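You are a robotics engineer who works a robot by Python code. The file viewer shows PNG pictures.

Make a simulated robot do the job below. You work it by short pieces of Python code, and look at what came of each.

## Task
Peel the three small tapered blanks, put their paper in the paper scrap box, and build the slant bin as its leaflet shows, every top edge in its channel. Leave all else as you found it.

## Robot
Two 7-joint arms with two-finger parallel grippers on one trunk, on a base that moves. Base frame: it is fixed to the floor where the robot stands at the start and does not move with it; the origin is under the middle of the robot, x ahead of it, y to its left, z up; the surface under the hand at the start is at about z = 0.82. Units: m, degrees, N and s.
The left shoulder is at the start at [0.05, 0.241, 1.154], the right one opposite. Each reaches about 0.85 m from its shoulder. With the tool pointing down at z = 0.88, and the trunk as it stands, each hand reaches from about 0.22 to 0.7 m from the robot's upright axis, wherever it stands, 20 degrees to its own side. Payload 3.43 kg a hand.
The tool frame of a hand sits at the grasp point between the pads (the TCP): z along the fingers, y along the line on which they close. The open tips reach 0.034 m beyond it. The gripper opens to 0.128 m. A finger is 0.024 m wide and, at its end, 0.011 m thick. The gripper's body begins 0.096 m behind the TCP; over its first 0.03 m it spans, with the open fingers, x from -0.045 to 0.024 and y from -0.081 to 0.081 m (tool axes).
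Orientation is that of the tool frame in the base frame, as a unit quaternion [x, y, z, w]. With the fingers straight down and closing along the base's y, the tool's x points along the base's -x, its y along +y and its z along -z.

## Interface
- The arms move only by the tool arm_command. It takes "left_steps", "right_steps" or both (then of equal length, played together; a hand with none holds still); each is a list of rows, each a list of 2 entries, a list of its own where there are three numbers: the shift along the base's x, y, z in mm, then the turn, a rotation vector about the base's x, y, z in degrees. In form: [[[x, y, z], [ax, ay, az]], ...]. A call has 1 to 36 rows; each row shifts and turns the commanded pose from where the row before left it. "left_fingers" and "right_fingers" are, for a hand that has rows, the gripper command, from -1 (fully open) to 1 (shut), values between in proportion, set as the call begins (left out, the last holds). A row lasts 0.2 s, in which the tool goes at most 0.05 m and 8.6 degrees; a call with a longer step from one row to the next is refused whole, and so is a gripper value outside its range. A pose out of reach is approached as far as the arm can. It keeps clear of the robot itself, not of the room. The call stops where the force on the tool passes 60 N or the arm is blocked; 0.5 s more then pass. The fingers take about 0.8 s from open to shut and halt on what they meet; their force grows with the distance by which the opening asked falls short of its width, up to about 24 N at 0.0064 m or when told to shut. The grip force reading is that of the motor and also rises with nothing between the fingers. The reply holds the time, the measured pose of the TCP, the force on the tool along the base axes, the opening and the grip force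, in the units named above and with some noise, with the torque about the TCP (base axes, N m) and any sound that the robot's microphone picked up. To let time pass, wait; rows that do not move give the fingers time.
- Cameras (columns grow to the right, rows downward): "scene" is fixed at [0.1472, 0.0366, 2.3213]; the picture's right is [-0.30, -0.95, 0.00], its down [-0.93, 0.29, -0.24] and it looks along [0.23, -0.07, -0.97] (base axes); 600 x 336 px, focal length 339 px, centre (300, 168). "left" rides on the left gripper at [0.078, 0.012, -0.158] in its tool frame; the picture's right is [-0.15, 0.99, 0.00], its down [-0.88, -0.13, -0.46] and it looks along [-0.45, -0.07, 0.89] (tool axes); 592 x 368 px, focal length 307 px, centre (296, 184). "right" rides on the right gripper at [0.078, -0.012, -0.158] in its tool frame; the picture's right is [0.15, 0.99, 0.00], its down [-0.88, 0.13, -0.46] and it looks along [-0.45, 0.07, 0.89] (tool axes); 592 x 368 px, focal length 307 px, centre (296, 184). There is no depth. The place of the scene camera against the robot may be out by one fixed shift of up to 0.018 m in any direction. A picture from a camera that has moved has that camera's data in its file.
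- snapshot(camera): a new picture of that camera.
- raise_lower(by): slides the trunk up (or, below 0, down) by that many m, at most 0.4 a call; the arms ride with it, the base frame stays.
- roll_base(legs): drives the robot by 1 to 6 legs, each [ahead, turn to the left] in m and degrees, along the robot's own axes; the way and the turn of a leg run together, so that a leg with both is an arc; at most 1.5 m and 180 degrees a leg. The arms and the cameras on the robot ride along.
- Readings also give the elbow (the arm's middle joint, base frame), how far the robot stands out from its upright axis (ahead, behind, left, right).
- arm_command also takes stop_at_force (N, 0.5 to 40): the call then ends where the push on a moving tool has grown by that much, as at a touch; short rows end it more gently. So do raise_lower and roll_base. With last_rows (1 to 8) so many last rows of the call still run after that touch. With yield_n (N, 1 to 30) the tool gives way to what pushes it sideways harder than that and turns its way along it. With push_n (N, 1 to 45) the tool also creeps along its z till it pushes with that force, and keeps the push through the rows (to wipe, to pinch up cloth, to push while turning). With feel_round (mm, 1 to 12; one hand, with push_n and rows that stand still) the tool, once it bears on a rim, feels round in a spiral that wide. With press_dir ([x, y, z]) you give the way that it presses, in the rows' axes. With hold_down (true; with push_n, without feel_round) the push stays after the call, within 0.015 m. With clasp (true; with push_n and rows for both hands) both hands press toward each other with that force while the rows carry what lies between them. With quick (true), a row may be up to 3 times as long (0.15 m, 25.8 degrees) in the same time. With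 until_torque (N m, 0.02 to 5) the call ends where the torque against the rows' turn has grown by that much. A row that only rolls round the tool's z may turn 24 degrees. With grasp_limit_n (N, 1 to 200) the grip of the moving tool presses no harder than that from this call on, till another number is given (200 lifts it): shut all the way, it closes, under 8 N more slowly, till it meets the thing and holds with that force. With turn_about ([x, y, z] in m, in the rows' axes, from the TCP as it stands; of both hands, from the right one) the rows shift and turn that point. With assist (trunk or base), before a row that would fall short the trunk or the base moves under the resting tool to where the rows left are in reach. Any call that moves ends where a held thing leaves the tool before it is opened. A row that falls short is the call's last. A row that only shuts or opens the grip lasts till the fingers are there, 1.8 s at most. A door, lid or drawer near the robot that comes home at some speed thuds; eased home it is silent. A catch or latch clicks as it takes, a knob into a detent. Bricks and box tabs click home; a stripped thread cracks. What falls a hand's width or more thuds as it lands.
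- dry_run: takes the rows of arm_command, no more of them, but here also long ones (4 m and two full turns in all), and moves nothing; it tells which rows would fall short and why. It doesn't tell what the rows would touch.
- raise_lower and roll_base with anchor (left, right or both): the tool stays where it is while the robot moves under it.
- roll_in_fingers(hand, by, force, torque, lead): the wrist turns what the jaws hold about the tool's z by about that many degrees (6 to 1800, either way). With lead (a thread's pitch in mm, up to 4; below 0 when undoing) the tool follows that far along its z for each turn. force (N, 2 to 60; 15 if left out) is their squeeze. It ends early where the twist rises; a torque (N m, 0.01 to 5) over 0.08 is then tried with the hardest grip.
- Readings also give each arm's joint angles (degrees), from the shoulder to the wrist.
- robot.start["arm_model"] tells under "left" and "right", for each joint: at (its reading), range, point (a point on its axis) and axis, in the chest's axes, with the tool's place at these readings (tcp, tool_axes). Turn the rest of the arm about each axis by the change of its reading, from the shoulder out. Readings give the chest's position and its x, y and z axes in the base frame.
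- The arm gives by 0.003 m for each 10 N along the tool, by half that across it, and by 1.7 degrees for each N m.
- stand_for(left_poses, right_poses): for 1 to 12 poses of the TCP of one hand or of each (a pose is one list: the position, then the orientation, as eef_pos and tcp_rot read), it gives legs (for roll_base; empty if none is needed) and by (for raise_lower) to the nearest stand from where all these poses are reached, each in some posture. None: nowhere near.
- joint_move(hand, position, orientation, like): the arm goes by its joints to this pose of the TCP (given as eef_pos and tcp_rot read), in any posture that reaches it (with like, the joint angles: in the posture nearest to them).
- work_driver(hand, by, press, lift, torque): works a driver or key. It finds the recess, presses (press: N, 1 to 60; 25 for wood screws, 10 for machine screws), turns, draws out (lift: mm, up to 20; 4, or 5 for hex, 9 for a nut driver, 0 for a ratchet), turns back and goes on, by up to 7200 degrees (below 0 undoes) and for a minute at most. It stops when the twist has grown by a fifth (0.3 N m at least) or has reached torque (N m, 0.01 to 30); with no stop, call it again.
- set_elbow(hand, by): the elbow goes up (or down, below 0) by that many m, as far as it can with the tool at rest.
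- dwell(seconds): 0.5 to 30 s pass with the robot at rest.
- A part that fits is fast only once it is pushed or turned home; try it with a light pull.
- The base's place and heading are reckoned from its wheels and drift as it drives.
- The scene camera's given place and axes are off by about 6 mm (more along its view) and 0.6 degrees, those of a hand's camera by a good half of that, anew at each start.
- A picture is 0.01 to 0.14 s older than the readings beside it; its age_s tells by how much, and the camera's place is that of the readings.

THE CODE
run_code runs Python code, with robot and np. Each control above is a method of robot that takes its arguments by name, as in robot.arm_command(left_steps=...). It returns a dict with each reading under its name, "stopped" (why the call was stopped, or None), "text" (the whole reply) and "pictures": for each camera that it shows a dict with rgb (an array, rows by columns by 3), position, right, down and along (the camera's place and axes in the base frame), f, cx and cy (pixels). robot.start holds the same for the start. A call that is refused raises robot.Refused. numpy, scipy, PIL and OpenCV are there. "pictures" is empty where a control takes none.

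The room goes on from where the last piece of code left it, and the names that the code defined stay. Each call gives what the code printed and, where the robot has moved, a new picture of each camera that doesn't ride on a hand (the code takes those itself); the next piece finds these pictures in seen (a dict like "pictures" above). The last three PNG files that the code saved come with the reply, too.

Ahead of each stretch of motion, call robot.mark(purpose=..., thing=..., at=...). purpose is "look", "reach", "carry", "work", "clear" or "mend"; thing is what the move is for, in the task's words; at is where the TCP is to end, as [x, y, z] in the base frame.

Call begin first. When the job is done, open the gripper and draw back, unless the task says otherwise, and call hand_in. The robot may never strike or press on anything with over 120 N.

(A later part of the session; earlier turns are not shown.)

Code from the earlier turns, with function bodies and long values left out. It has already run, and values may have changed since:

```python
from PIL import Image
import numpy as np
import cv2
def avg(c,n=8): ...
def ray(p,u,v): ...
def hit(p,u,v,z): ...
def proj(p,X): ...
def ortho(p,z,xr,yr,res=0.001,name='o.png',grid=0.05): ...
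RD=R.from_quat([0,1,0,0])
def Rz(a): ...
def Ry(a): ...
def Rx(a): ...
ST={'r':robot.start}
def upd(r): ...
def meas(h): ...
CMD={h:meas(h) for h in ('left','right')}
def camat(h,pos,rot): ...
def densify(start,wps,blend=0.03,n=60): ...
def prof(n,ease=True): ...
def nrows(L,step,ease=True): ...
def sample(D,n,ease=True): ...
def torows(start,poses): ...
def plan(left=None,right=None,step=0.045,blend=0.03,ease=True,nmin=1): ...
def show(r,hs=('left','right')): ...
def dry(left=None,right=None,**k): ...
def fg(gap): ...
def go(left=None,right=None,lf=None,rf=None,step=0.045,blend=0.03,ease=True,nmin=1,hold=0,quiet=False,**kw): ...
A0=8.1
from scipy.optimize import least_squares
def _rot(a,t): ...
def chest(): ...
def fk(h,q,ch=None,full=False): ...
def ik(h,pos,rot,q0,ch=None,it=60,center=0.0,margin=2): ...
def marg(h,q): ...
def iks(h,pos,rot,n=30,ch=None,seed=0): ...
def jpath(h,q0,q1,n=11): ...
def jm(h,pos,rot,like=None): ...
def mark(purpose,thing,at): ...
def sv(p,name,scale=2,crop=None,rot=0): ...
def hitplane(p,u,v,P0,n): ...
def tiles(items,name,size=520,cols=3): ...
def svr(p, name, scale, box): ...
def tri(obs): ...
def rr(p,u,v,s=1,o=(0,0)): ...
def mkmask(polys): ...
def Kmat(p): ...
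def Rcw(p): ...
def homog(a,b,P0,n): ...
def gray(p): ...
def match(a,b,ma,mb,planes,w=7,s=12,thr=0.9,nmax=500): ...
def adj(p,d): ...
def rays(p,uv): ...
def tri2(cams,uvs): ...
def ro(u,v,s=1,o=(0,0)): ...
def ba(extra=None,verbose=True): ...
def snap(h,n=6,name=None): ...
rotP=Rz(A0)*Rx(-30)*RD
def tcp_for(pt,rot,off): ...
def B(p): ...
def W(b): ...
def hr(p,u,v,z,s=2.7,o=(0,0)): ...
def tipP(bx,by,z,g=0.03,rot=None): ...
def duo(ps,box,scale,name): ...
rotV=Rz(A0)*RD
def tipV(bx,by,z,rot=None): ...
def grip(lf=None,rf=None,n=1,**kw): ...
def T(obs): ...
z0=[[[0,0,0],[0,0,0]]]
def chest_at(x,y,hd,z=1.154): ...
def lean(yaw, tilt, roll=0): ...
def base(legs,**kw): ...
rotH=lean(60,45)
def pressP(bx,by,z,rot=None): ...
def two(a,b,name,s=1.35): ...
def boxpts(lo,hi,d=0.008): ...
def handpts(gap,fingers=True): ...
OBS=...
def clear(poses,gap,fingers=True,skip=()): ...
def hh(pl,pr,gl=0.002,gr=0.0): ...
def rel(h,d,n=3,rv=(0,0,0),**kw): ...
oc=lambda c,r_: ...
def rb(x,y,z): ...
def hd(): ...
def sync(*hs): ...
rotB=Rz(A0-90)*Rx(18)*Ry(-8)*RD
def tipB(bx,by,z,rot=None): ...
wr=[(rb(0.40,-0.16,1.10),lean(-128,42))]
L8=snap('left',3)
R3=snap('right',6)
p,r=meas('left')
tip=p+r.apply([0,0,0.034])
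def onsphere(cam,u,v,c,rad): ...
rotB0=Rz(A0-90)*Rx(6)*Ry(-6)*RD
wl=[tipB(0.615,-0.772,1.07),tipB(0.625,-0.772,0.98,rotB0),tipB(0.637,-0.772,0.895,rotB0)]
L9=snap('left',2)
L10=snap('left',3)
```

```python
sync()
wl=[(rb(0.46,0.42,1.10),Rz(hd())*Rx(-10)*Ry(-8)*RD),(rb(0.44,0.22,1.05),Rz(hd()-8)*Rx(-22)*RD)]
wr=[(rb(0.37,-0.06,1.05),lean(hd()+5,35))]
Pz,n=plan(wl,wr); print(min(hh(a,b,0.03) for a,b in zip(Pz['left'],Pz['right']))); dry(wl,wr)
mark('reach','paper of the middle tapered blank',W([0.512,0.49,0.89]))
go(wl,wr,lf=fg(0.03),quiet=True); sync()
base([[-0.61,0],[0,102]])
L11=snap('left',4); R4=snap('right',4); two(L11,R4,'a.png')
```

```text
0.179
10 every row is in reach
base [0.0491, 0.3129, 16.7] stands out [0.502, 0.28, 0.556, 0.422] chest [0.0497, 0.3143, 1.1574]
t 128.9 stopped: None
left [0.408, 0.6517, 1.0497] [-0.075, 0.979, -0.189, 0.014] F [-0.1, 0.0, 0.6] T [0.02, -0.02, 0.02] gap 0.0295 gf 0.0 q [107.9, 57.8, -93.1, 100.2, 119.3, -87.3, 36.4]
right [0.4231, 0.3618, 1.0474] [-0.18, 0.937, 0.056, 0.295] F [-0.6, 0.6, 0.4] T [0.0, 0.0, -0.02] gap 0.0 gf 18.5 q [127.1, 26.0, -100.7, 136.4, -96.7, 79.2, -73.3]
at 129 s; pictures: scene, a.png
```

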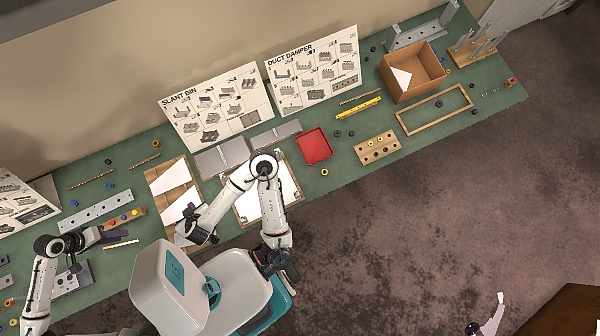

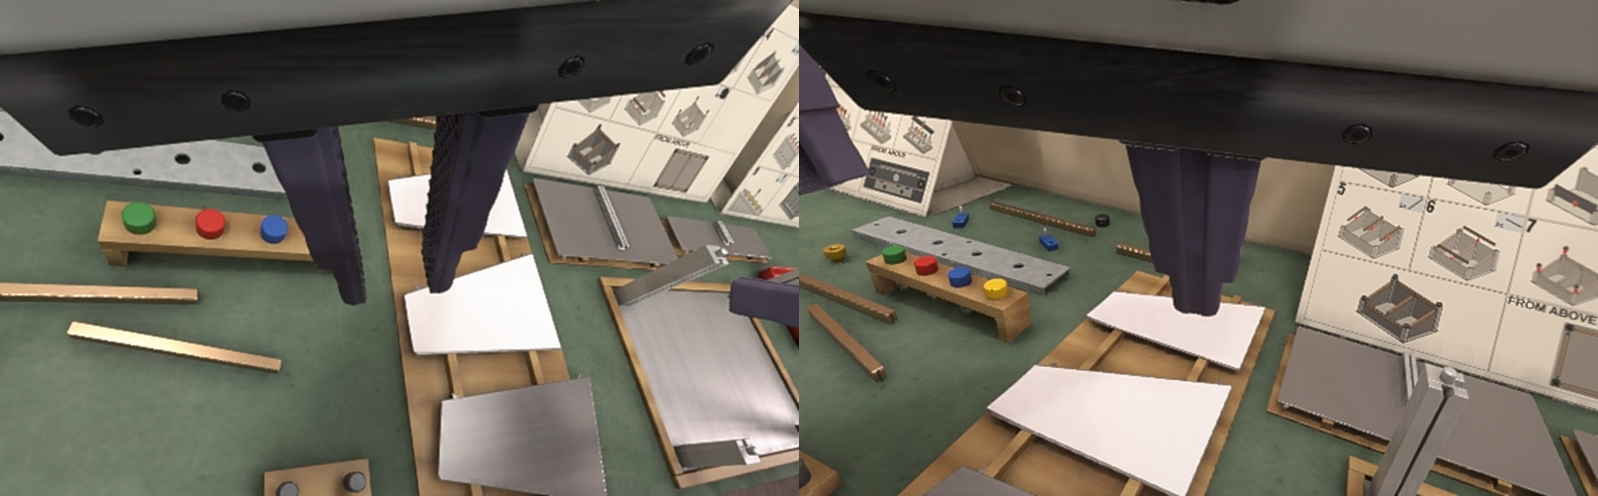

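```python
FR={'o':np.zeros(3),'a':A0}
def W(b): return Rz(FR['a']).apply(np.array(b,float))+FR['o']
def B(p): return Rz(-FR['a']).apply(np.array(p,float)-FR['o'])
def BR(): return Rz(FR['a'])
def clear(poses,gap,fingers=True,skip=()):
    H=handpts(gap,fingers); out={}
    for p,r in poses:
        X=B(p+r.apply(H))
        for k,(lo,hi) in OBS.items():
            if k in skip: continue
            d=np.linalg.norm(np.maximum(0,np.maximum(np.array(lo)-X,X-np.array(hi))),axis=1).min()
            out[k]=min(out.get(k,9),round(float(d),3))
    return {k:v for k,v in out.items() if v<0.04}
LM={'Bsn':(0.5073,0.484,0.838),'Bbn':(0.5047,0.3028,0.836),'Bbf':(0.623,0.3017,0.8363),'Csn':(0.6505,0.4831,0.8385),'Cbn':(0.6482,0.3015,0.8365),'Cbf':(0.7657,0.301,0.837),'Csf':(0.7084,0.4831,0.837)}
def subpix(p,u,v,w=3):
    c=np.array([[[u-0.5,v-0.5]]],np.float32)
    cv2.cornerSubPix(gray(p),c,(w,w),(-1,-1),(3,40,0.01)); return c[0,0].astype(float)+0.5
def fitframe(obs,setit=True):
    def res(x): return np.concatenate([proj(p,Rz(x[2]).apply(LM[k])+[x[0],x[1],0])-uv for p,k,uv in obs])
    s=least_squares(res,[FR['o'][0],FR['o'][1],FR['a']],x_scale=[.001,.001,.1],loss='soft_l1')
    print('frame',s.x,'res',res(s.x).round(1))
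    if setit: FR['o']=np.array([s.x[0],s.x[1],0]); FR['a']=s.x[2]
def ob(p,k,u,v,s=1.35,o=(0,0)): return (p,k,subpix(p,*ro(u,v,s,o)))
obsL=[ob(L11,'Bsn',414,353),ob(L11,'Bbn',559,349),ob(L11,'Bbf',532,254),ob(L11,'Cbn',527,235),ob(L11,'Csf',388,180)]
obsR=[ob(R4,'Bsn',988-799,409),ob(R4,'Bbn',1181-799,494),ob(R4,'Bbf',1231-799,385),ob(R4,'Csn',1087-799,316),ob(R4,'Cbn',1239-799,366),ob(R4,'Cbf',1264-799,307)]
fitframe(obsL,False); fitframe(obsR,False); fitframe(obsL+obsR)
print(W(LM['Bsn']),Rz(A0).apply(LM['Bsn']))
```

```text
frame [-0.0026 -0.0022  8.075 ] res [-0.3  0.   0.2 -0.3  0.5  0.3  0.2 -0.3 -0.3  0.1]
frame [-0.0117  0.0043  7.4544] res [ 1.4  0.6 -0.4 -4.8 -0.   0.4  0.4  1.  -0.3  0.8 -0.9  1. ]
frame [-0.0066  0.0013  7.8163] res [ 0.8 -1.1  0.6 -1.8  0.7 -0.8  0.3 -1.3  0.1 -0.5 -0.   1.5 -2.  -2.4 -0.4  1.9  0.   1.7 -0.6  2.2 -0.5  2. ]
[0.4301 0.5498 0.838 ] [0.434  0.5507 0.838 ]
at 129 s; pictures: none, as the robot has not moved
```

```python
fitframe(obsL)
def setrots():
    global rotP,rotV,rotH
    rotP=BR()*Rx(-30)*RD; rotV=BR()*RD; rotH=lean(FR['a']+8,42)
setrots()
c=np.array(LM['Bsn']); bx=c[0]+0.005; e=c[1]
wl=[tipP(bx-0.005,e+0.02,0.90),tipP(bx,e+0.011,0.856)]
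wr=[pressP(0.525,0.36,0.88),pressP(0.535,0.362,0.843)]
Pz,n=plan(wl,wr); print(min(hh(a,b,0.03) for a,b in zip(Pz['left'],Pz['right'])),clear(Pz['left'],0.03),clear(Pz['right'],0)); dry(wl,wr)
mark('reach','middle tapered blank and its paper',wl[-1][0])
go(wl,wr,step=0.04,blend=0.015); sync()
r=upd(robot.arm_command(right_steps=z0*4,push_n=22,press_dir=[0,0,-1],hold_down=True)); show(r,['right'])
La=snap('left',5); Ra=snap('right',3); two(La,Ra,'a.png'); svr(La,'b.png',7,(230,170,380,280))
```

```text
frame [-0.0026 -0.0022  8.075 ] res [-0.3  0.   0.2 -0.3  0.5  0.3  0.2 -0.3 -0.3  0.1]
0.054 {'bench': 0.031} {'bench': 0.023}
6 every row is in reach
t 130.5 stopped: None
left [0.4343, 0.5634, 0.8926] [-0.067, 0.964, -0.255, 0.017] F [-0.5, -0.6, 0.0] T [0.0, 0.01, 0.01] gap 0.0295 gf 0.2 q [89.0, 50.0, -99.5, 102.7, 111.2, -60.7, 35.9]
right [0.465, 0.428, 0.8765] [-0.132, 0.924, 0.052, 0.356] F [-0.3, 1.0, 0.1] T [0.01, 0.02, 0.01] gap 0.0 gf 19.2 q [104.6, 3.2, -123.3, 121.0, -132.0, 78.8, -49.0]
left joints allow a turn about the tool's z of: [210.0, -160.0]
right joints allow a turn about the tool's z of: [260.0, -100.0]
t 131.5 stopped: None
right [0.4629, 0.4283, 0.8682] [-0.131, 0.92, 0.053, 0.364] F [-2.1, -5.3, 21.7] T [-0.07, -0.25, -0.05] gap 0.0 gf 19.1 q [103.0, 2.2, -124.5, 120.3, -134.2, 79.6, -47.6]
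right joints allow a turn about the tool's z of: [260.0, -90.0]
at 132 s; pictures: scene, a.png, b.png
```

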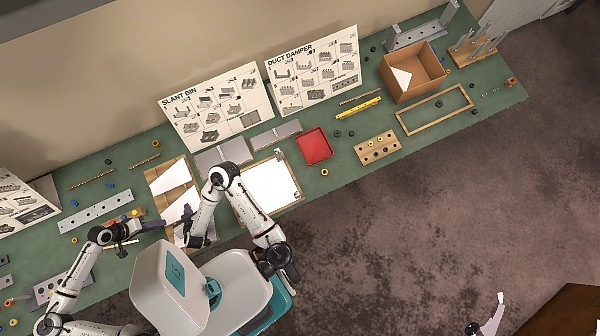

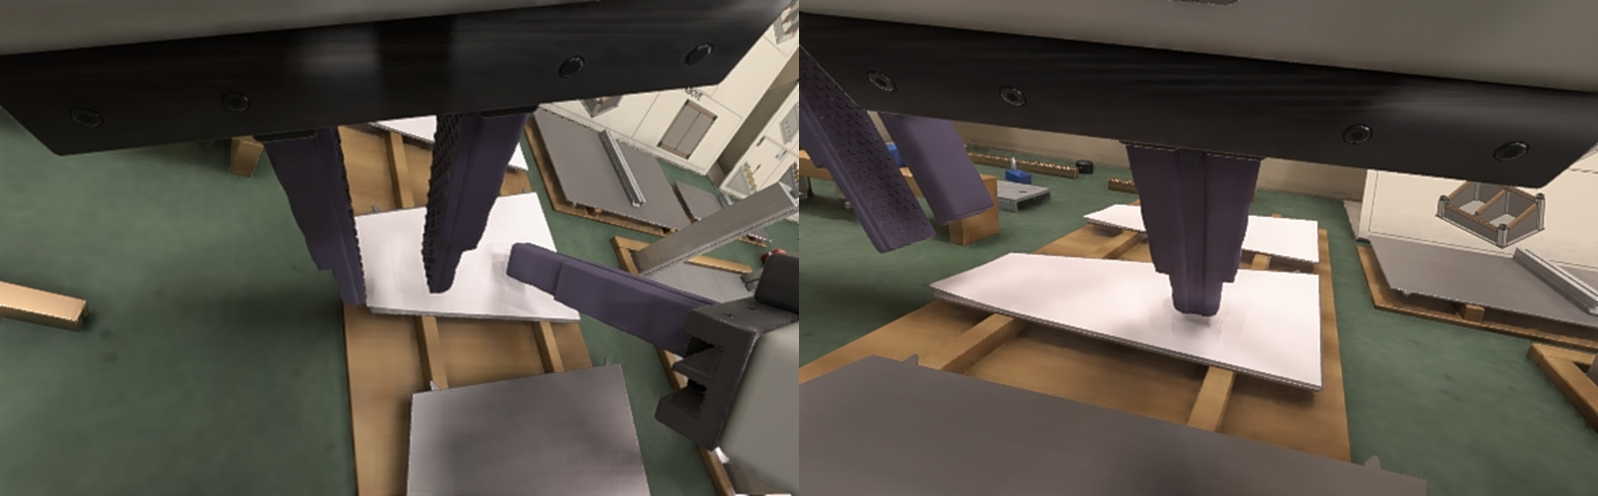

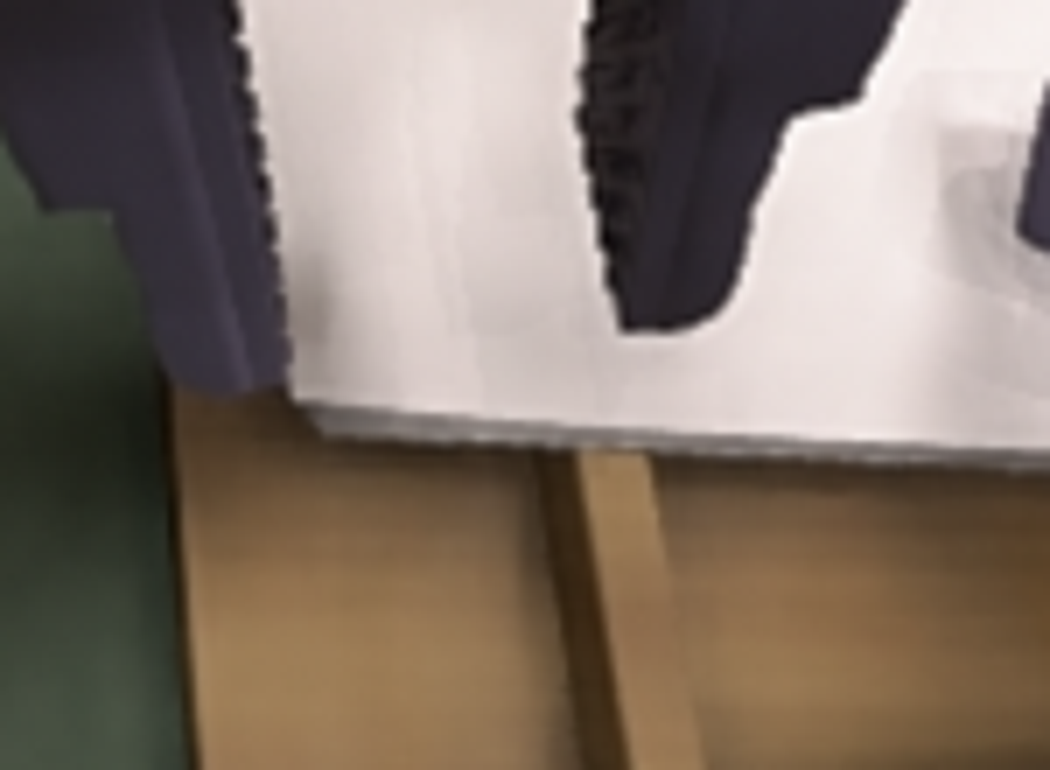

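```python
c=hr(La,295,400,0.837,7,(230,170)); print(c)
def scoop(c):
    bx=c[0]+0.005; e=c[1]
    go([tipP(bx,e+0.009,0.834),tipP(bx,e+0.005,0.8305)],step=0.012,blend=0.002,quiet=True)
    p,r=meas('left'); print('tip',B(p+r.apply([0,0.015,0.034])))
    go([tipP(bx,e-0.002,0.8305),tipP(bx,e-0.0025,0.8345),tipP(bx,e-0.0035,0.838),tipP(bx,e-0.009,0.8412)],step=0.003,blend=0.001,quiet=True)
    p,r=meas('left'); print('tip',B(p+r.apply([0,0.015,0.034])),ST['r']['left_contact_force'])
    return bx,e
mark('work','paper of the middle tapered blank',tipP(c[0]+0.005,c[1]-0.009,0.8412)[0])
bx,e=scoop(c)
La=snap('left',3); Ra=snap('right',3)
Wd=Image.new('RGB',(1500,690)); Wd.paste(Image.fromarray(La['rgb'][::-1,::-1].copy()).crop((240,150,350,265)).resize((660,690),Image.BICUBIC),(0,0)); Wd.paste(Image.fromarray(Ra['rgb'][::-1,::-1].copy()).crop((40,140,180,255)).resize((840,690),Image.BICUBIC),(660,0)); Wd.save('a.png')
```

```text
[0.5072 0.4835 0.837 ]
tip [0.5134 0.4878 0.8303]
tip [0.5122 0.4722 0.8424] [0.0, 0.5, -0.2]
at 135 s; pictures: scene, a.png
```

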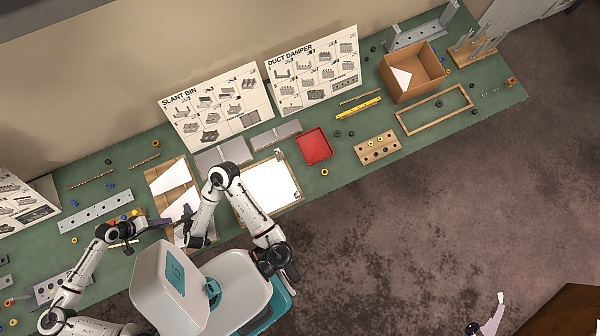

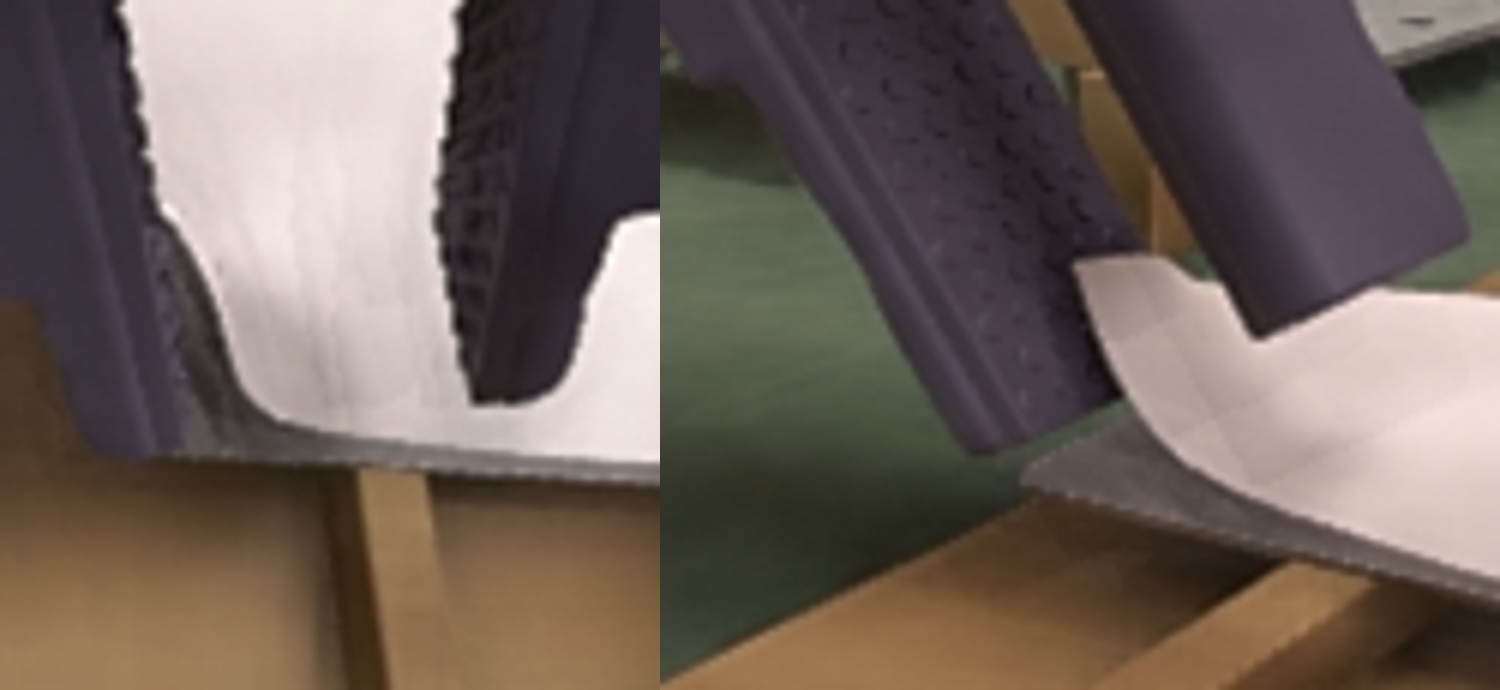

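```python
def pinch(bx,e):
    go([tipP(bx+0.003,e-0.010,0.8415,0.016)],lf=fg(0.016),nmin=2,ease=False,quiet=True)
    r=go([tipP(bx+0.004,e-0.013,0.842,0.0)],lf=1,nmin=2,ease=False,hold=1,quiet=True)
    print('gap',r['left_finger_gap'],r['left_gripper_force'],r['left_contact_force']); return r['left_finger_gap']>0.0007
if pinch(bx,e):
    wl=[tipP(bx+0.005,e-0.035,0.866,0),tipP(bx+0.006,e-0.058,0.893,0),tipP(bx+0.006,e-0.078,0.918,0)]
    mark('work','paper of the middle tapered blank',wl[-1][0])
    go(wl,step=0.012,blend=0.01,hold=2)
La=snap('left',3); Ra=snap('right',3); two(La,Ra,'a.png')
```

```text
gap 0.0016 24.1 [0.4, -1.9, 1.8]
t 139.5 stopped: None
left [0.452, 0.488, 0.948] [-0.07, 0.963, -0.259, 0.021] F [1.8, 0.0, -2.0] T [0.04, -0.06, 0.02] gap 0.0016 gf 23.9 q [95.0, 40.0, -96.9, 103.5, 111.9, -61.5, 49.1]
left joints allow a turn about the tool's z of: [220.0, -150.0]
at 140 s; pictures: scene, a.png
```

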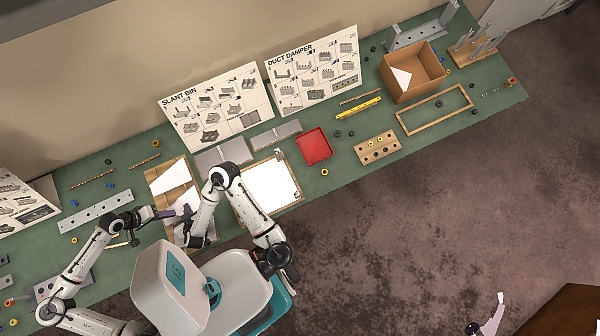

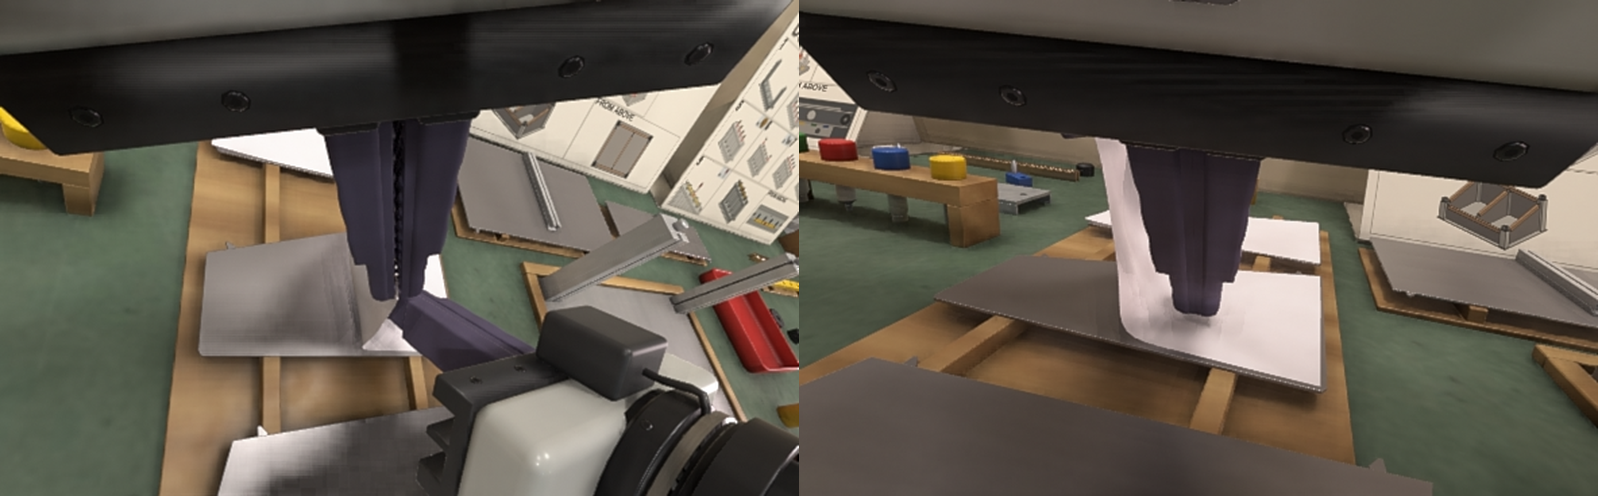

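```python
def relocate(nx,run=True):
    # nx: near edge of the blank
    p,r=meas('right'); CMD['right']=(p-[0,0,0.0055],CMD['right'][1] if False else rotH)
    t=B(p+r.apply([0.012,0,0.034]))
    wr=[pressP(t[0]-0.004,t[1],0.847),pressP(nx-0.028,0.364,0.849),pressP(nx-0.028,0.424,0.849),pressP(nx+0.024,0.424,0.847),pressP(nx+0.024,0.424,0.842)]
    wl=[(CMD['left'][0]-[0,0,0.003],CMD['left'][1])]
    Pz,n=plan(None,wr,step=0.02,blend=0.008); print([hh(wl[0],b) for b in Pz['right']]); dry(None,wr,step=0.02,blend=0.008)
    return wl,wr
wl,wr=relocate(0.505)
```

```text
[0.021, 0.021, 0.031, 0.043, 0.044, 0.04, 0.038, 0.026, 0.012, 0.003, 0.003]
11 every row is in reach
at 140 s; pictures: scene
```

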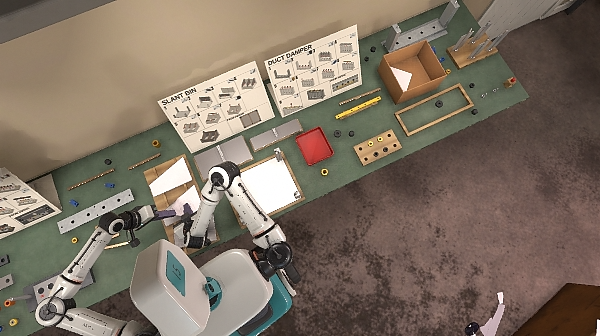

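```python
def relocate(nx,tilt=52,yaw=8,dx=0.018):
    p,r=meas('right'); CMD['right']=(p-[0,0,0.0055],rotH); r2=lean(FR['a']+yaw,tilt)
    t=B(p+r.apply([0.012,0,0.034]))
    wr=[pressP(t[0]-0.004,t[1],0.847),pressP(nx-0.028,0.364,0.849,lean(FR['a']+yaw,(42+tilt)/2)),pressP(nx-0.026,0.424,0.849,r2),pressP(nx+dx,0.424,0.847,r2),pressP(nx+dx,0.424,0.842,r2)]
    wl=[(CMD['left'][0]-[0,0,0.003],CMD['left'][1])]
    Pz,n=plan(None,wr,step=0.022,blend=0.008); print([hh(wl[0],b) for b in Pz['right']],clear(Pz['right'],0,False)); dry(None,wr,step=0.022,blend=0.008)
    return wl,wr
wl,wr=relocate(0.505,52,12)
fin=[tipP(0.525,0.36,0.945,0),tipP(0.535,0.32,0.975,0),tipP(0.545,0.295,1.01,0),tipP(0.545,0.295,1.06,0)]
print([hh(a,wr[-1]) for a in plan(fin,step=0.02)[0]['left']])
```

```text
[0.02, 0.023, 0.035, 0.049, 0.047, 0.041, 0.037, 0.024, 0.016, 0.017] {}
10 every row is in reach
[0.022, 0.029, 0.043, 0.044, 0.045, 0.048, 0.055, 0.066, 0.078, 0.092, 0.102, 0.108]
at 140 s; pictures: scene
```

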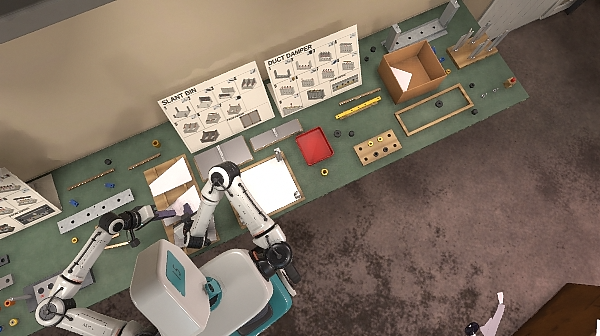

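```python
mark('work','middle tapered blank (hold the bare part down)',wr[-1][0])
go(wl,quiet=True)
go(None,wr,step=0.022,blend=0.008); sync('right')
p,r=meas('right'); print(B(p+r.apply([0.012,0,0.034])))
La=snap('left',3); Ra=snap('right',3); two(La,Ra,'a.png')
```

```text
t 142.5 stopped: None
right [0.4371, 0.4814, 0.8684] [-0.159, 0.884, 0.078, 0.432] F [0.2, 0.3, -0.2] T [0.0, -0.01, -0.02] gap 0.0 gf 19.0 q [100.9, -10.4, -125.2, 115.1, -138.9, 86.4, -42.7]
right joints allow a turn about the tool's z of: [240.0, -30.0]
[0.5222 0.4213 0.838 ]
at 142 s; pictures: scene, a.png
```

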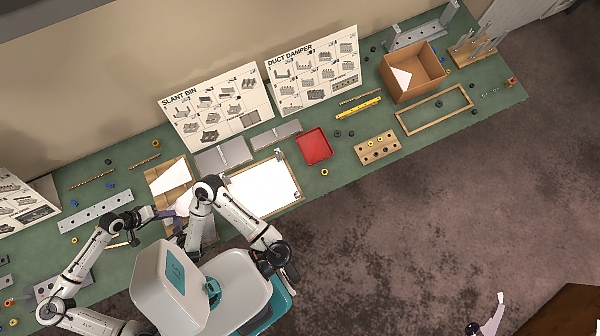

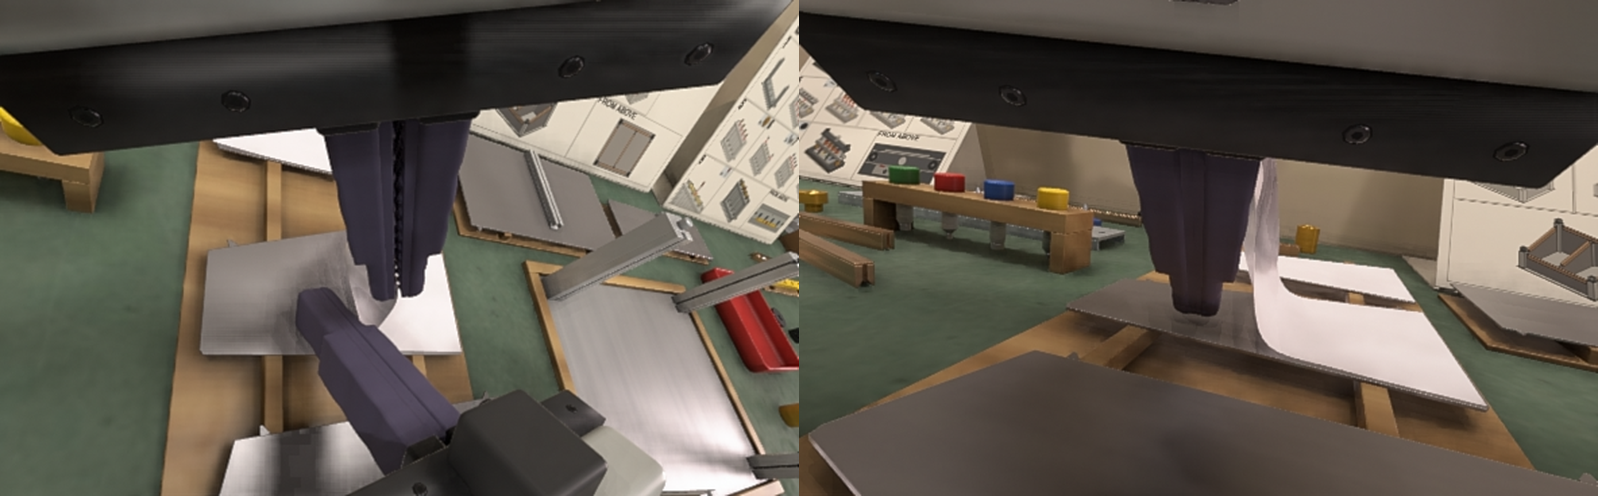

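```python
r=upd(robot.arm_command(right_steps=z0*3,push_n=30,press_dir=[0,0,-1],hold_down=True)); show(r,['right'])
mark('work','paper of the middle tapered blank',fin[-1][0])
go(fin,step=0.016,blend=0.015)
La=snap('left',2); Ra=snap('right',2); two(La,Ra,'a.png')
```

```text
t 143.4 stopped: None
right [0.4399, 0.4844, 0.8644] [-0.155, 0.877, 0.083, 0.446] F [-0.6, 0.5, 25.4] T [0.2, -0.48, 0.0] gap 0.0 gf 19.4 q [99.7, -11.5, -126.6, 114.1, -141.1, 87.5, -41.3]
right joints allow a turn about the tool's z of: [240.0, -30.0]
t 147.1 stopped: None
left [0.4932, 0.3828, 1.0895] [-0.069, 0.963, -0.26, 0.021] F [0.2, -0.5, 0.1] T [0.0, 0.02, -0.01] gap 0.0016 gf 23.8 q [107.3, 18.9, -87.9, 85.7, 121.1, -72.5, 58.6]
left joints allow a turn about the tool's z of: [230.0, -140.0]
at 147 s; pictures: scene, a.png
```

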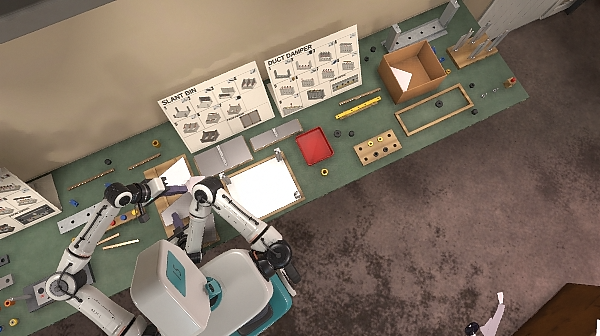

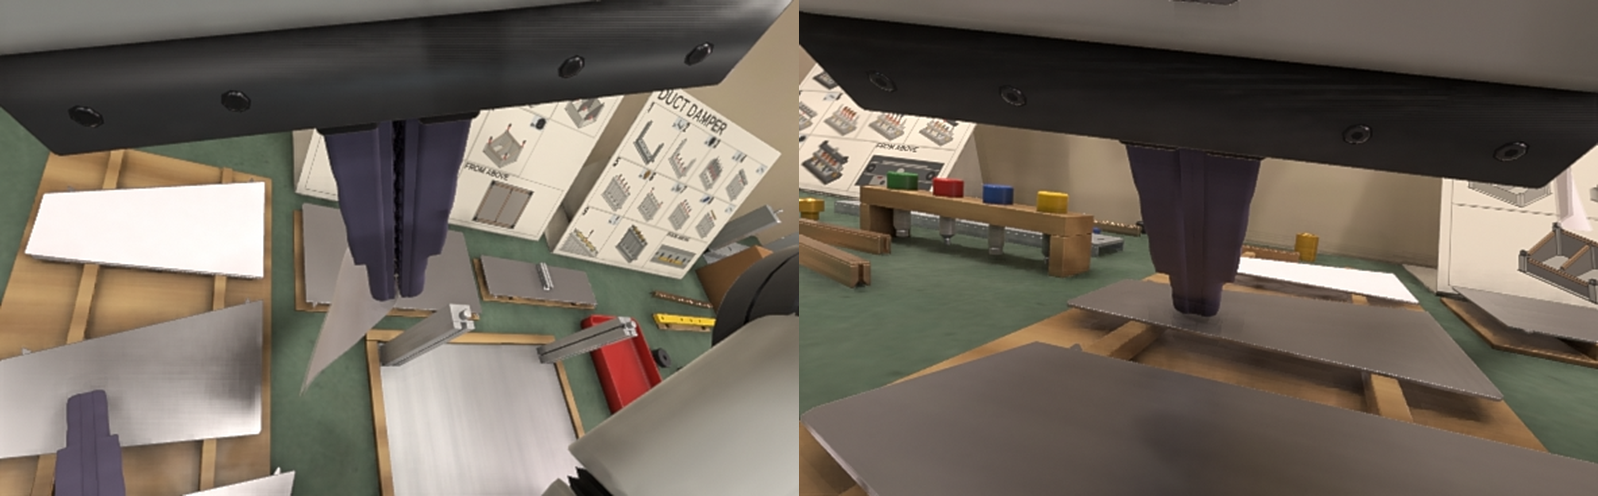

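```python
def liftoff(depth=0.008):
    sync(); pr,r_=CMD['right']; CMD['right']=(pr-[0,0,depth],r_)
    wr=[(pr+[0,0,0.03],r_),(rb(0.37,-0.06,1.04),lean(hd()+8,35))]
    pl,rl=CMD['left']
    wl=[(pl+[0,0.02,0.08],rl),(rb(0.50,0.27,1.20),Rz(hd())*Rx(10)*Ry(-25)*RD)]
    Pz,n=plan(wl,wr,blend=0.015); print([hh(a,b) for a,b in zip(Pz['left'],Pz['right'])],clear(Pz['right'],0)); dry(wl,wr,blend=0.015)
    return wl,wr
wl,wr=liftoff()
```

```text
[0.129, 0.14, 0.142, 0.138, 0.14, 0.142, 0.156, 0.188, 0.196, 0.208, 0.218] {'bench': 0.018}
11 every row is in reach
at 148 s; pictures: scene
```

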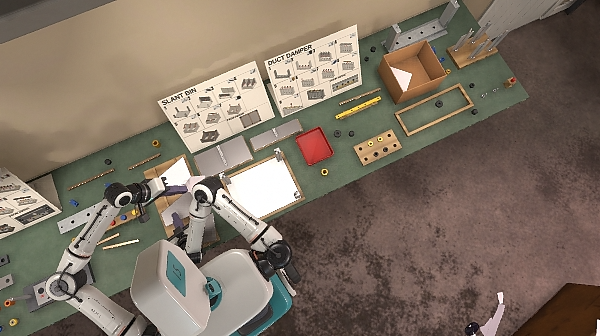

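```python
mark('carry','paper of the middle blank',W([0.637,-0.785,0.93]))
go(wl,wr,blend=0.015,quiet=True); sync()
base([[0,-101],[0.61,0]])
rotB=BR()*Rz(-90)*Rx(14)*Ry(-8)*RD; rotB0=BR()*Rz(-90)*Rx(6)*Ry(-6)*RD
go([tipB(0.64,-0.785,1.15)]); sync()
L8=snap('left',3); sv(L8,'a.png',1.6,None,180)
```

```text
base [0.1214, -0.2901, -83.8] stands out [0.525, 0.28, 0.516, 0.428] chest [0.1192, -0.2896, 1.1527]
t 159.2 stopped: None
left [0.4415, -0.7555, 1.1989] [0.663, 0.712, -0.082, 0.215] F [0.1, 0.3, 0.7] T [-0.01, -0.02, 0.0] gap 0.0016 gf 23.9 q [131.4, 46.1, -97.0, 97.3, 95.9, -100.0, 46.0]
right [0.0977, -0.659, 1.0336] [0.588, 0.758, -0.175, 0.219] F [-0.1, -1.8, 0.2] T [0.03, 0.0, 0.03] gap 0.0 gf 18.8 q [125.0, 27.2, -100.5, 137.0, -96.6, 78.2, -76.8]
t 161.4 stopped: None
left [0.7334, -0.6861, 1.1835] [0.655, 0.742, 0.046, 0.132] F [1.3, -0.1, -0.4] T [-0.03, 0.07, 0.01] gap 0.0016 gf 23.8 q [131.7, 62.8, -102.7, 67.5, 82.2, -112.5, -1.6]
left joints allow a turn about the tool's z of: [170.0, -170.0]
at 162 s; pictures: scene, a.png
```

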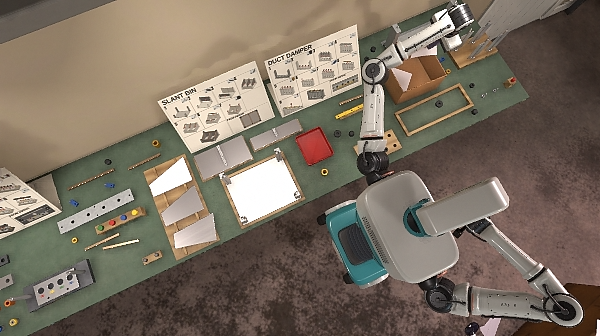

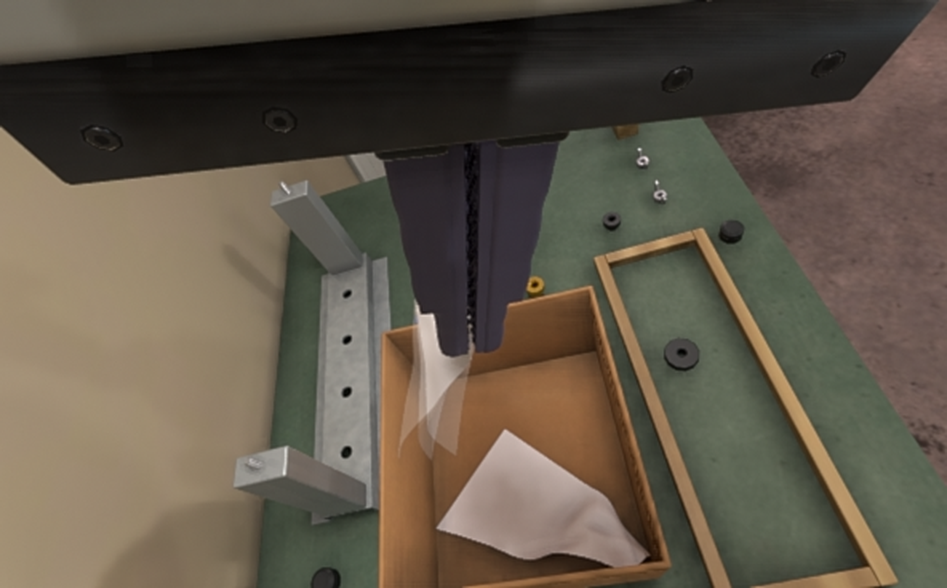

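```python
def drop(bx=0.655,by=-0.795):
    wl=[tipB(0.635,-0.785,1.07),tipB(0.64,-0.785,0.98,rotB0),tipB(bx,by,0.89,rotB0)]
    mark('carry','paper',wl[-1][0])
    go(wl,step=0.032,quiet=True)
    a=snap('left',1)
    mark('clear','paper',tipB(0.60,-0.76,1.06)[0])
    grip(lf=fg(0.04))
    go([tipB(bx,by,0.97,rotB0),tipB(0.61,-0.77,1.06)],quiet=True)
    two(a,snap('left',1),'a.png')
drop()
```

```text
t 164.8 stopped: None
left [0.7523, -0.6934, 0.9223] [0.656, 0.751, 0.003, 0.075] F [-0.4, 0.1, 0.0] T [-0.02, 0.02, 0.02] gap 0.0395 gf 0.1 q [106.5, 74.7, -111.4, 75.1, 89.4, -79.8, 1.6]
left joints allow a turn about the tool's z of: [170.0, -170.0]
at 167 s; pictures: scene, a.png
```

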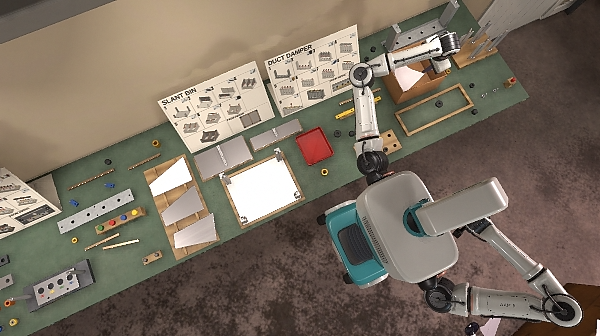

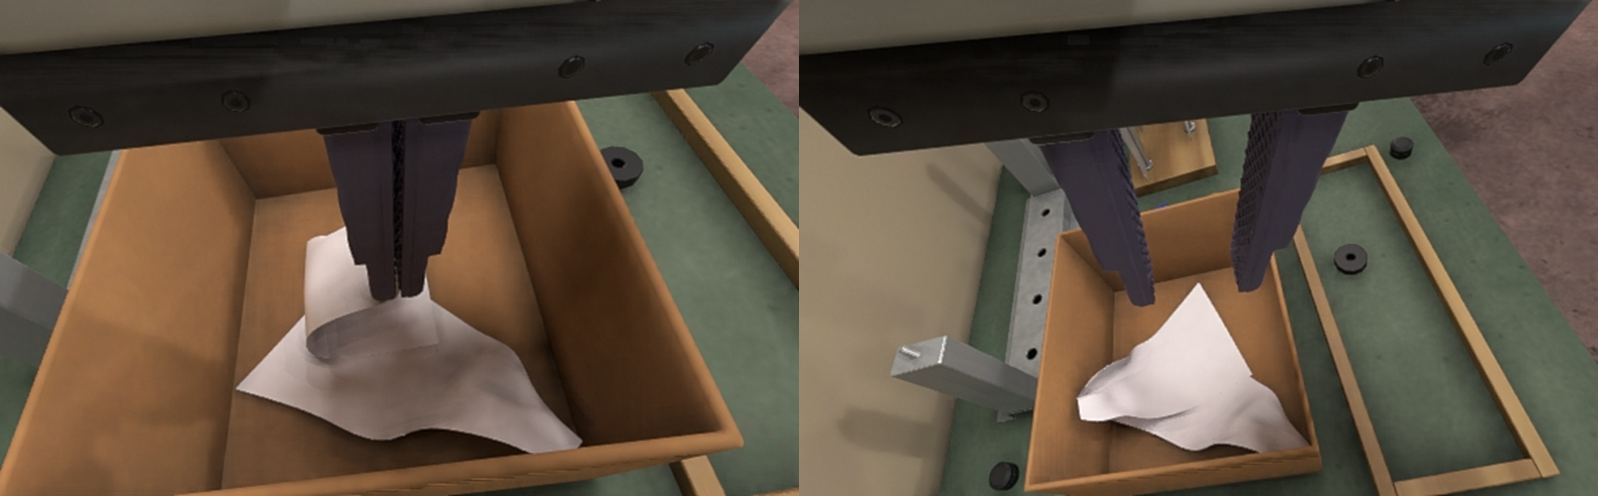

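```python
sync()
wl=[(rb(0.47,0.42,1.10),Rz(hd())*Rx(-10)*Ry(-8)*RD),(rb(0.50,0.19,1.04),Rz(hd()-5)*Rx(-24)*RD)]
wr=[(rb(0.45,-0.06,1.04),lean(hd()+5,35))]
Pz,n=plan(wl,wr); print(min(hh(a,b,0.03) for a,b in zip(Pz['left'],Pz['right'])))
mark('reach','paper of the far tapered blank',W([0.655,0.49,0.89]))
go(wl,wr,lf=fg(0.03),quiet=True); sync()
base([[-0.62,0],[0,98]])
L12=snap('left',4); R5=snap('right',4); two(L12,R5,'a.png')
for nm,p in (('L',L12),('R',R5)): print(nm,{k:((np.array([592,368])-proj(p,W(LM[k])))*1.35).round(0).tolist() for k in LM if k[0]=='C'})
```

```text
0.147
base [0.0512, 0.3298, 12.8] stands out [0.558, 0.28, 0.521, 0.427] chest [0.0507, 0.3315, 1.1537]
t 176.8 stopped: None
left [0.4961, 0.6247, 1.0396] [-0.065, 0.976, -0.209, 0.012] F [0.3, -0.6, 0.1] T [-0.04, 0.0, -0.01] gap 0.0296 gf 0.0 q [109.3, 47.1, -99.9, 86.4, 123.0, -82.0, 32.8]
right [0.5046, 0.3727, 1.0396] [-0.146, 0.942, 0.046, 0.298] F [0.6, -0.7, 0.0] T [-0.02, 0.01, -0.01] gap 0.0 gf 19.5 q [121.2, 27.0, -104.2, 123.2, -102.2, 76.0, -86.0]
L {'Csn': [364.0, 286.0], 'Cbn': [512.0, 292.0], 'Cbf': [487.0, 206.0], 'Csf': [357.0, 234.0]}
R {'Csn': [226.0, 360.0], 'Cbn': [411.0, 420.0], 'Cbf': [439.0, 335.0], 'Csf': [261.0, 325.0]}
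at 177 s; pictures: scene, a.png
```

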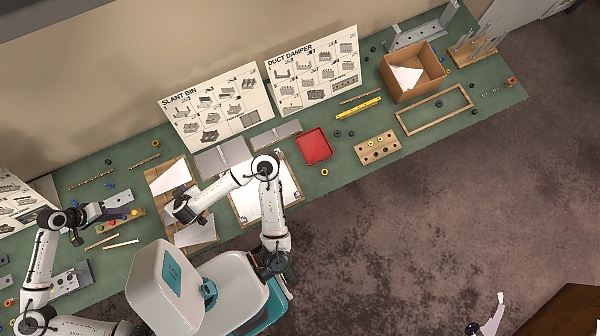

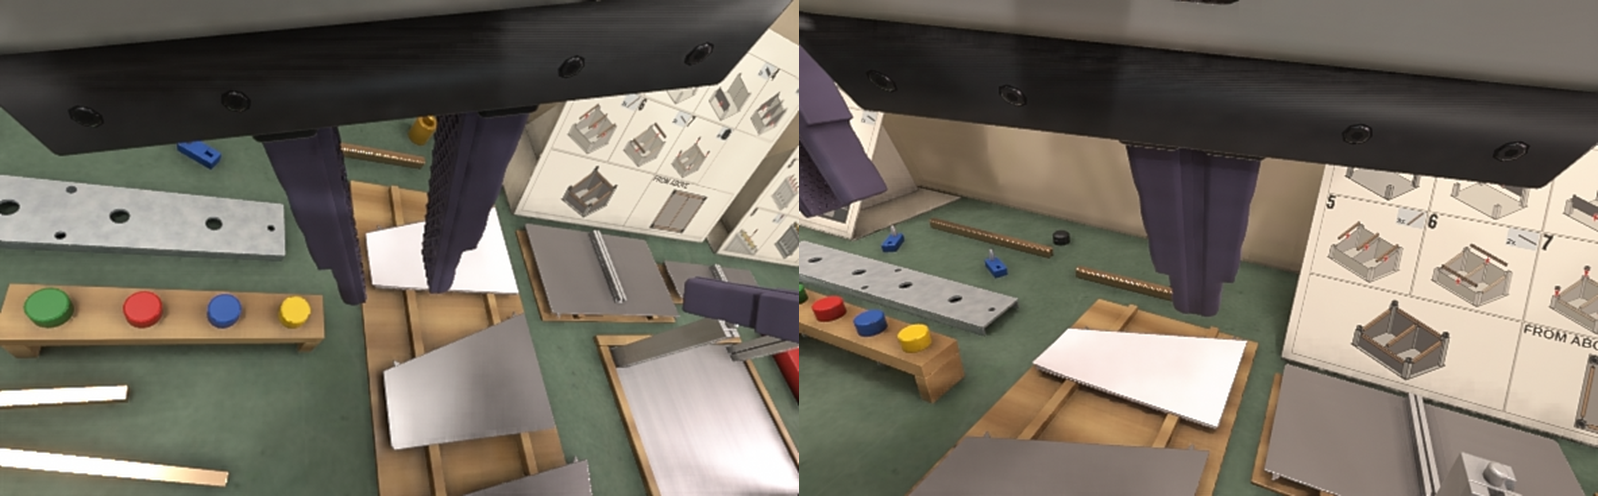

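```python
obsL=[ob(L12,'Csn',372,285),ob(L12,'Cbn',518,292),ob(L12,'Cbf',495,208),ob(L12,'Csf',366,233)]
obsR=[ob(R5,'Csn',1033-799,363),ob(R5,'Cbn',1217-799,427),ob(R5,'Cbf',1245-799,341),ob(R5,'Csf',1069-799,329)]
fitframe(obsR,False); fitframe(obsL); setrots()
c=np.array(LM['Csn']); bx=c[0]+0.005; e=c[1]
wl=[tipP(bx-0.003,e+0.018,0.91),tipP(bx,e+0.011,0.856)]
wr=[pressP(0.668,0.36,0.88),pressP(0.678,0.362,0.843)]
Pz,n=plan(wl,wr); print(min(hh(a,b,0.03) for a,b in zip(Pz['left'],Pz['right'])),clear(Pz['left'],0.03),clear(Pz['right'],0)); dry(wl,wr)
mark('reach','far tapered blank and its paper',wl[-1][0])
go(wl,wr,step=0.04,blend=0.015); sync()
r=upd(robot.arm_command(right_steps=z0*4,push_n=22,press_dir=[0,0,-1],hold_down=True)); show(r,['right'])
La=snap('left',5); Ra=snap('right',3); svr(La,'b.png',7,(230,170,380,280))
print((np.array([592,368])-proj(La,W(LM['Csn']))-[230,170])*7)
```

```text
frame [-0.017   0.0043  6.6022] res [ 0.4  0.  -0.4 -0.2 -0.3  0.1  0.2  0.7]
frame [-0.0071 -0.0044  7.3869] res [-0.3 -0.2  0.4  0.4 -0.  -0.7  0.1  0.2]
0.053 {'bench': 0.031, 'rack': 0.033} {'bench': 0.023}
6 every row is in reach
t 178.6 stopped: None
left [0.5777, 0.576, 0.893] [-0.063, 0.964, -0.257, 0.015] F [0.2, 0.2, 0.0] T [0.0, -0.01, 0.01] gap 0.0296 gf 0.0 q [86.7, 31.4, -97.1, 65.4, 119.3, -68.1, 20.8]
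right [0.6045, 0.4399, 0.8774] [-0.128, 0.925, 0.048, 0.353] F [0.2, 0.1, -0.8] T [-0.01, 0.01, 0.0] gap 0.0 gf 19.0 q [97.4, 12.0, -118.9, 98.1, -133.4, 63.5, -76.9]
left joints allow a turn about the tool's z of: [190.0, -170.0]
right joints allow a turn about the tool's z of: [290.0, -120.0]
t 179.7 stopped: None
right [0.6055, 0.4385, 0.8686] [-0.127, 0.922, 0.05, 0.361] F [-4.5, -2.5, 18.0] T [0.0, -0.2, -0.07] gap 0.0 gf 19.1 q [95.8, 11.6, -119.6, 97.5, -136.1, 63.4, -75.3]
right joints allow a turn about the tool's z of: [280.0, -120.0]
[307.8516 390.5794]
at 180 s; pictures: scene, b.png
```

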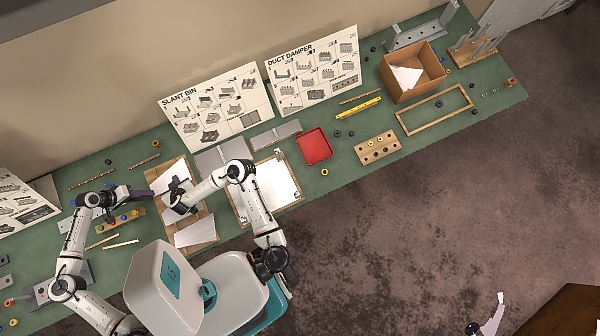

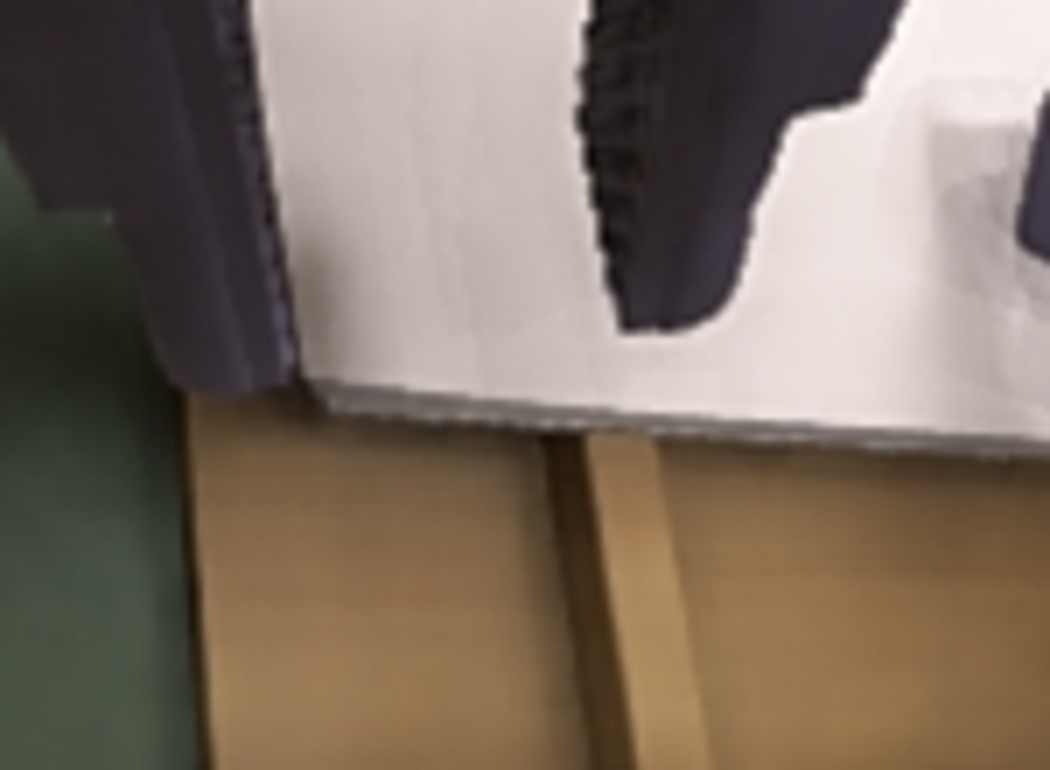

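```python
c=hr(La,302,376,0.837,7,(230,170)); print(c)
mark('work','paper of the far tapered blank',tipP(c[0]+0.005,c[1]-0.009,0.8412)[0])
bx,e=scoop(c)
La=snap('left',2); Ra=snap('right',2)
Wd=Image.new('RGB',(1000,460)); Wd.paste(Image.fromarray(La['rgb'][::-1,::-1].copy()).crop((240,150,350,265)).resize((440,460),Image.BICUBIC),(0,0)); Wd.paste(Image.fromarray(Ra['rgb'][::-1,::-1].copy()).crop((40,140,180,255)).resize((560,460),Image.BICUBIC),(440,0)); Wd.save('a.png')
```

```text
[0.6527 0.4828 0.837 ]
tip [0.6577 0.4871 0.8323]
tip [0.6599 0.4732 0.8424] [-0.8, -0.8, 0.1]
at 184 s; pictures: scene, a.png
```

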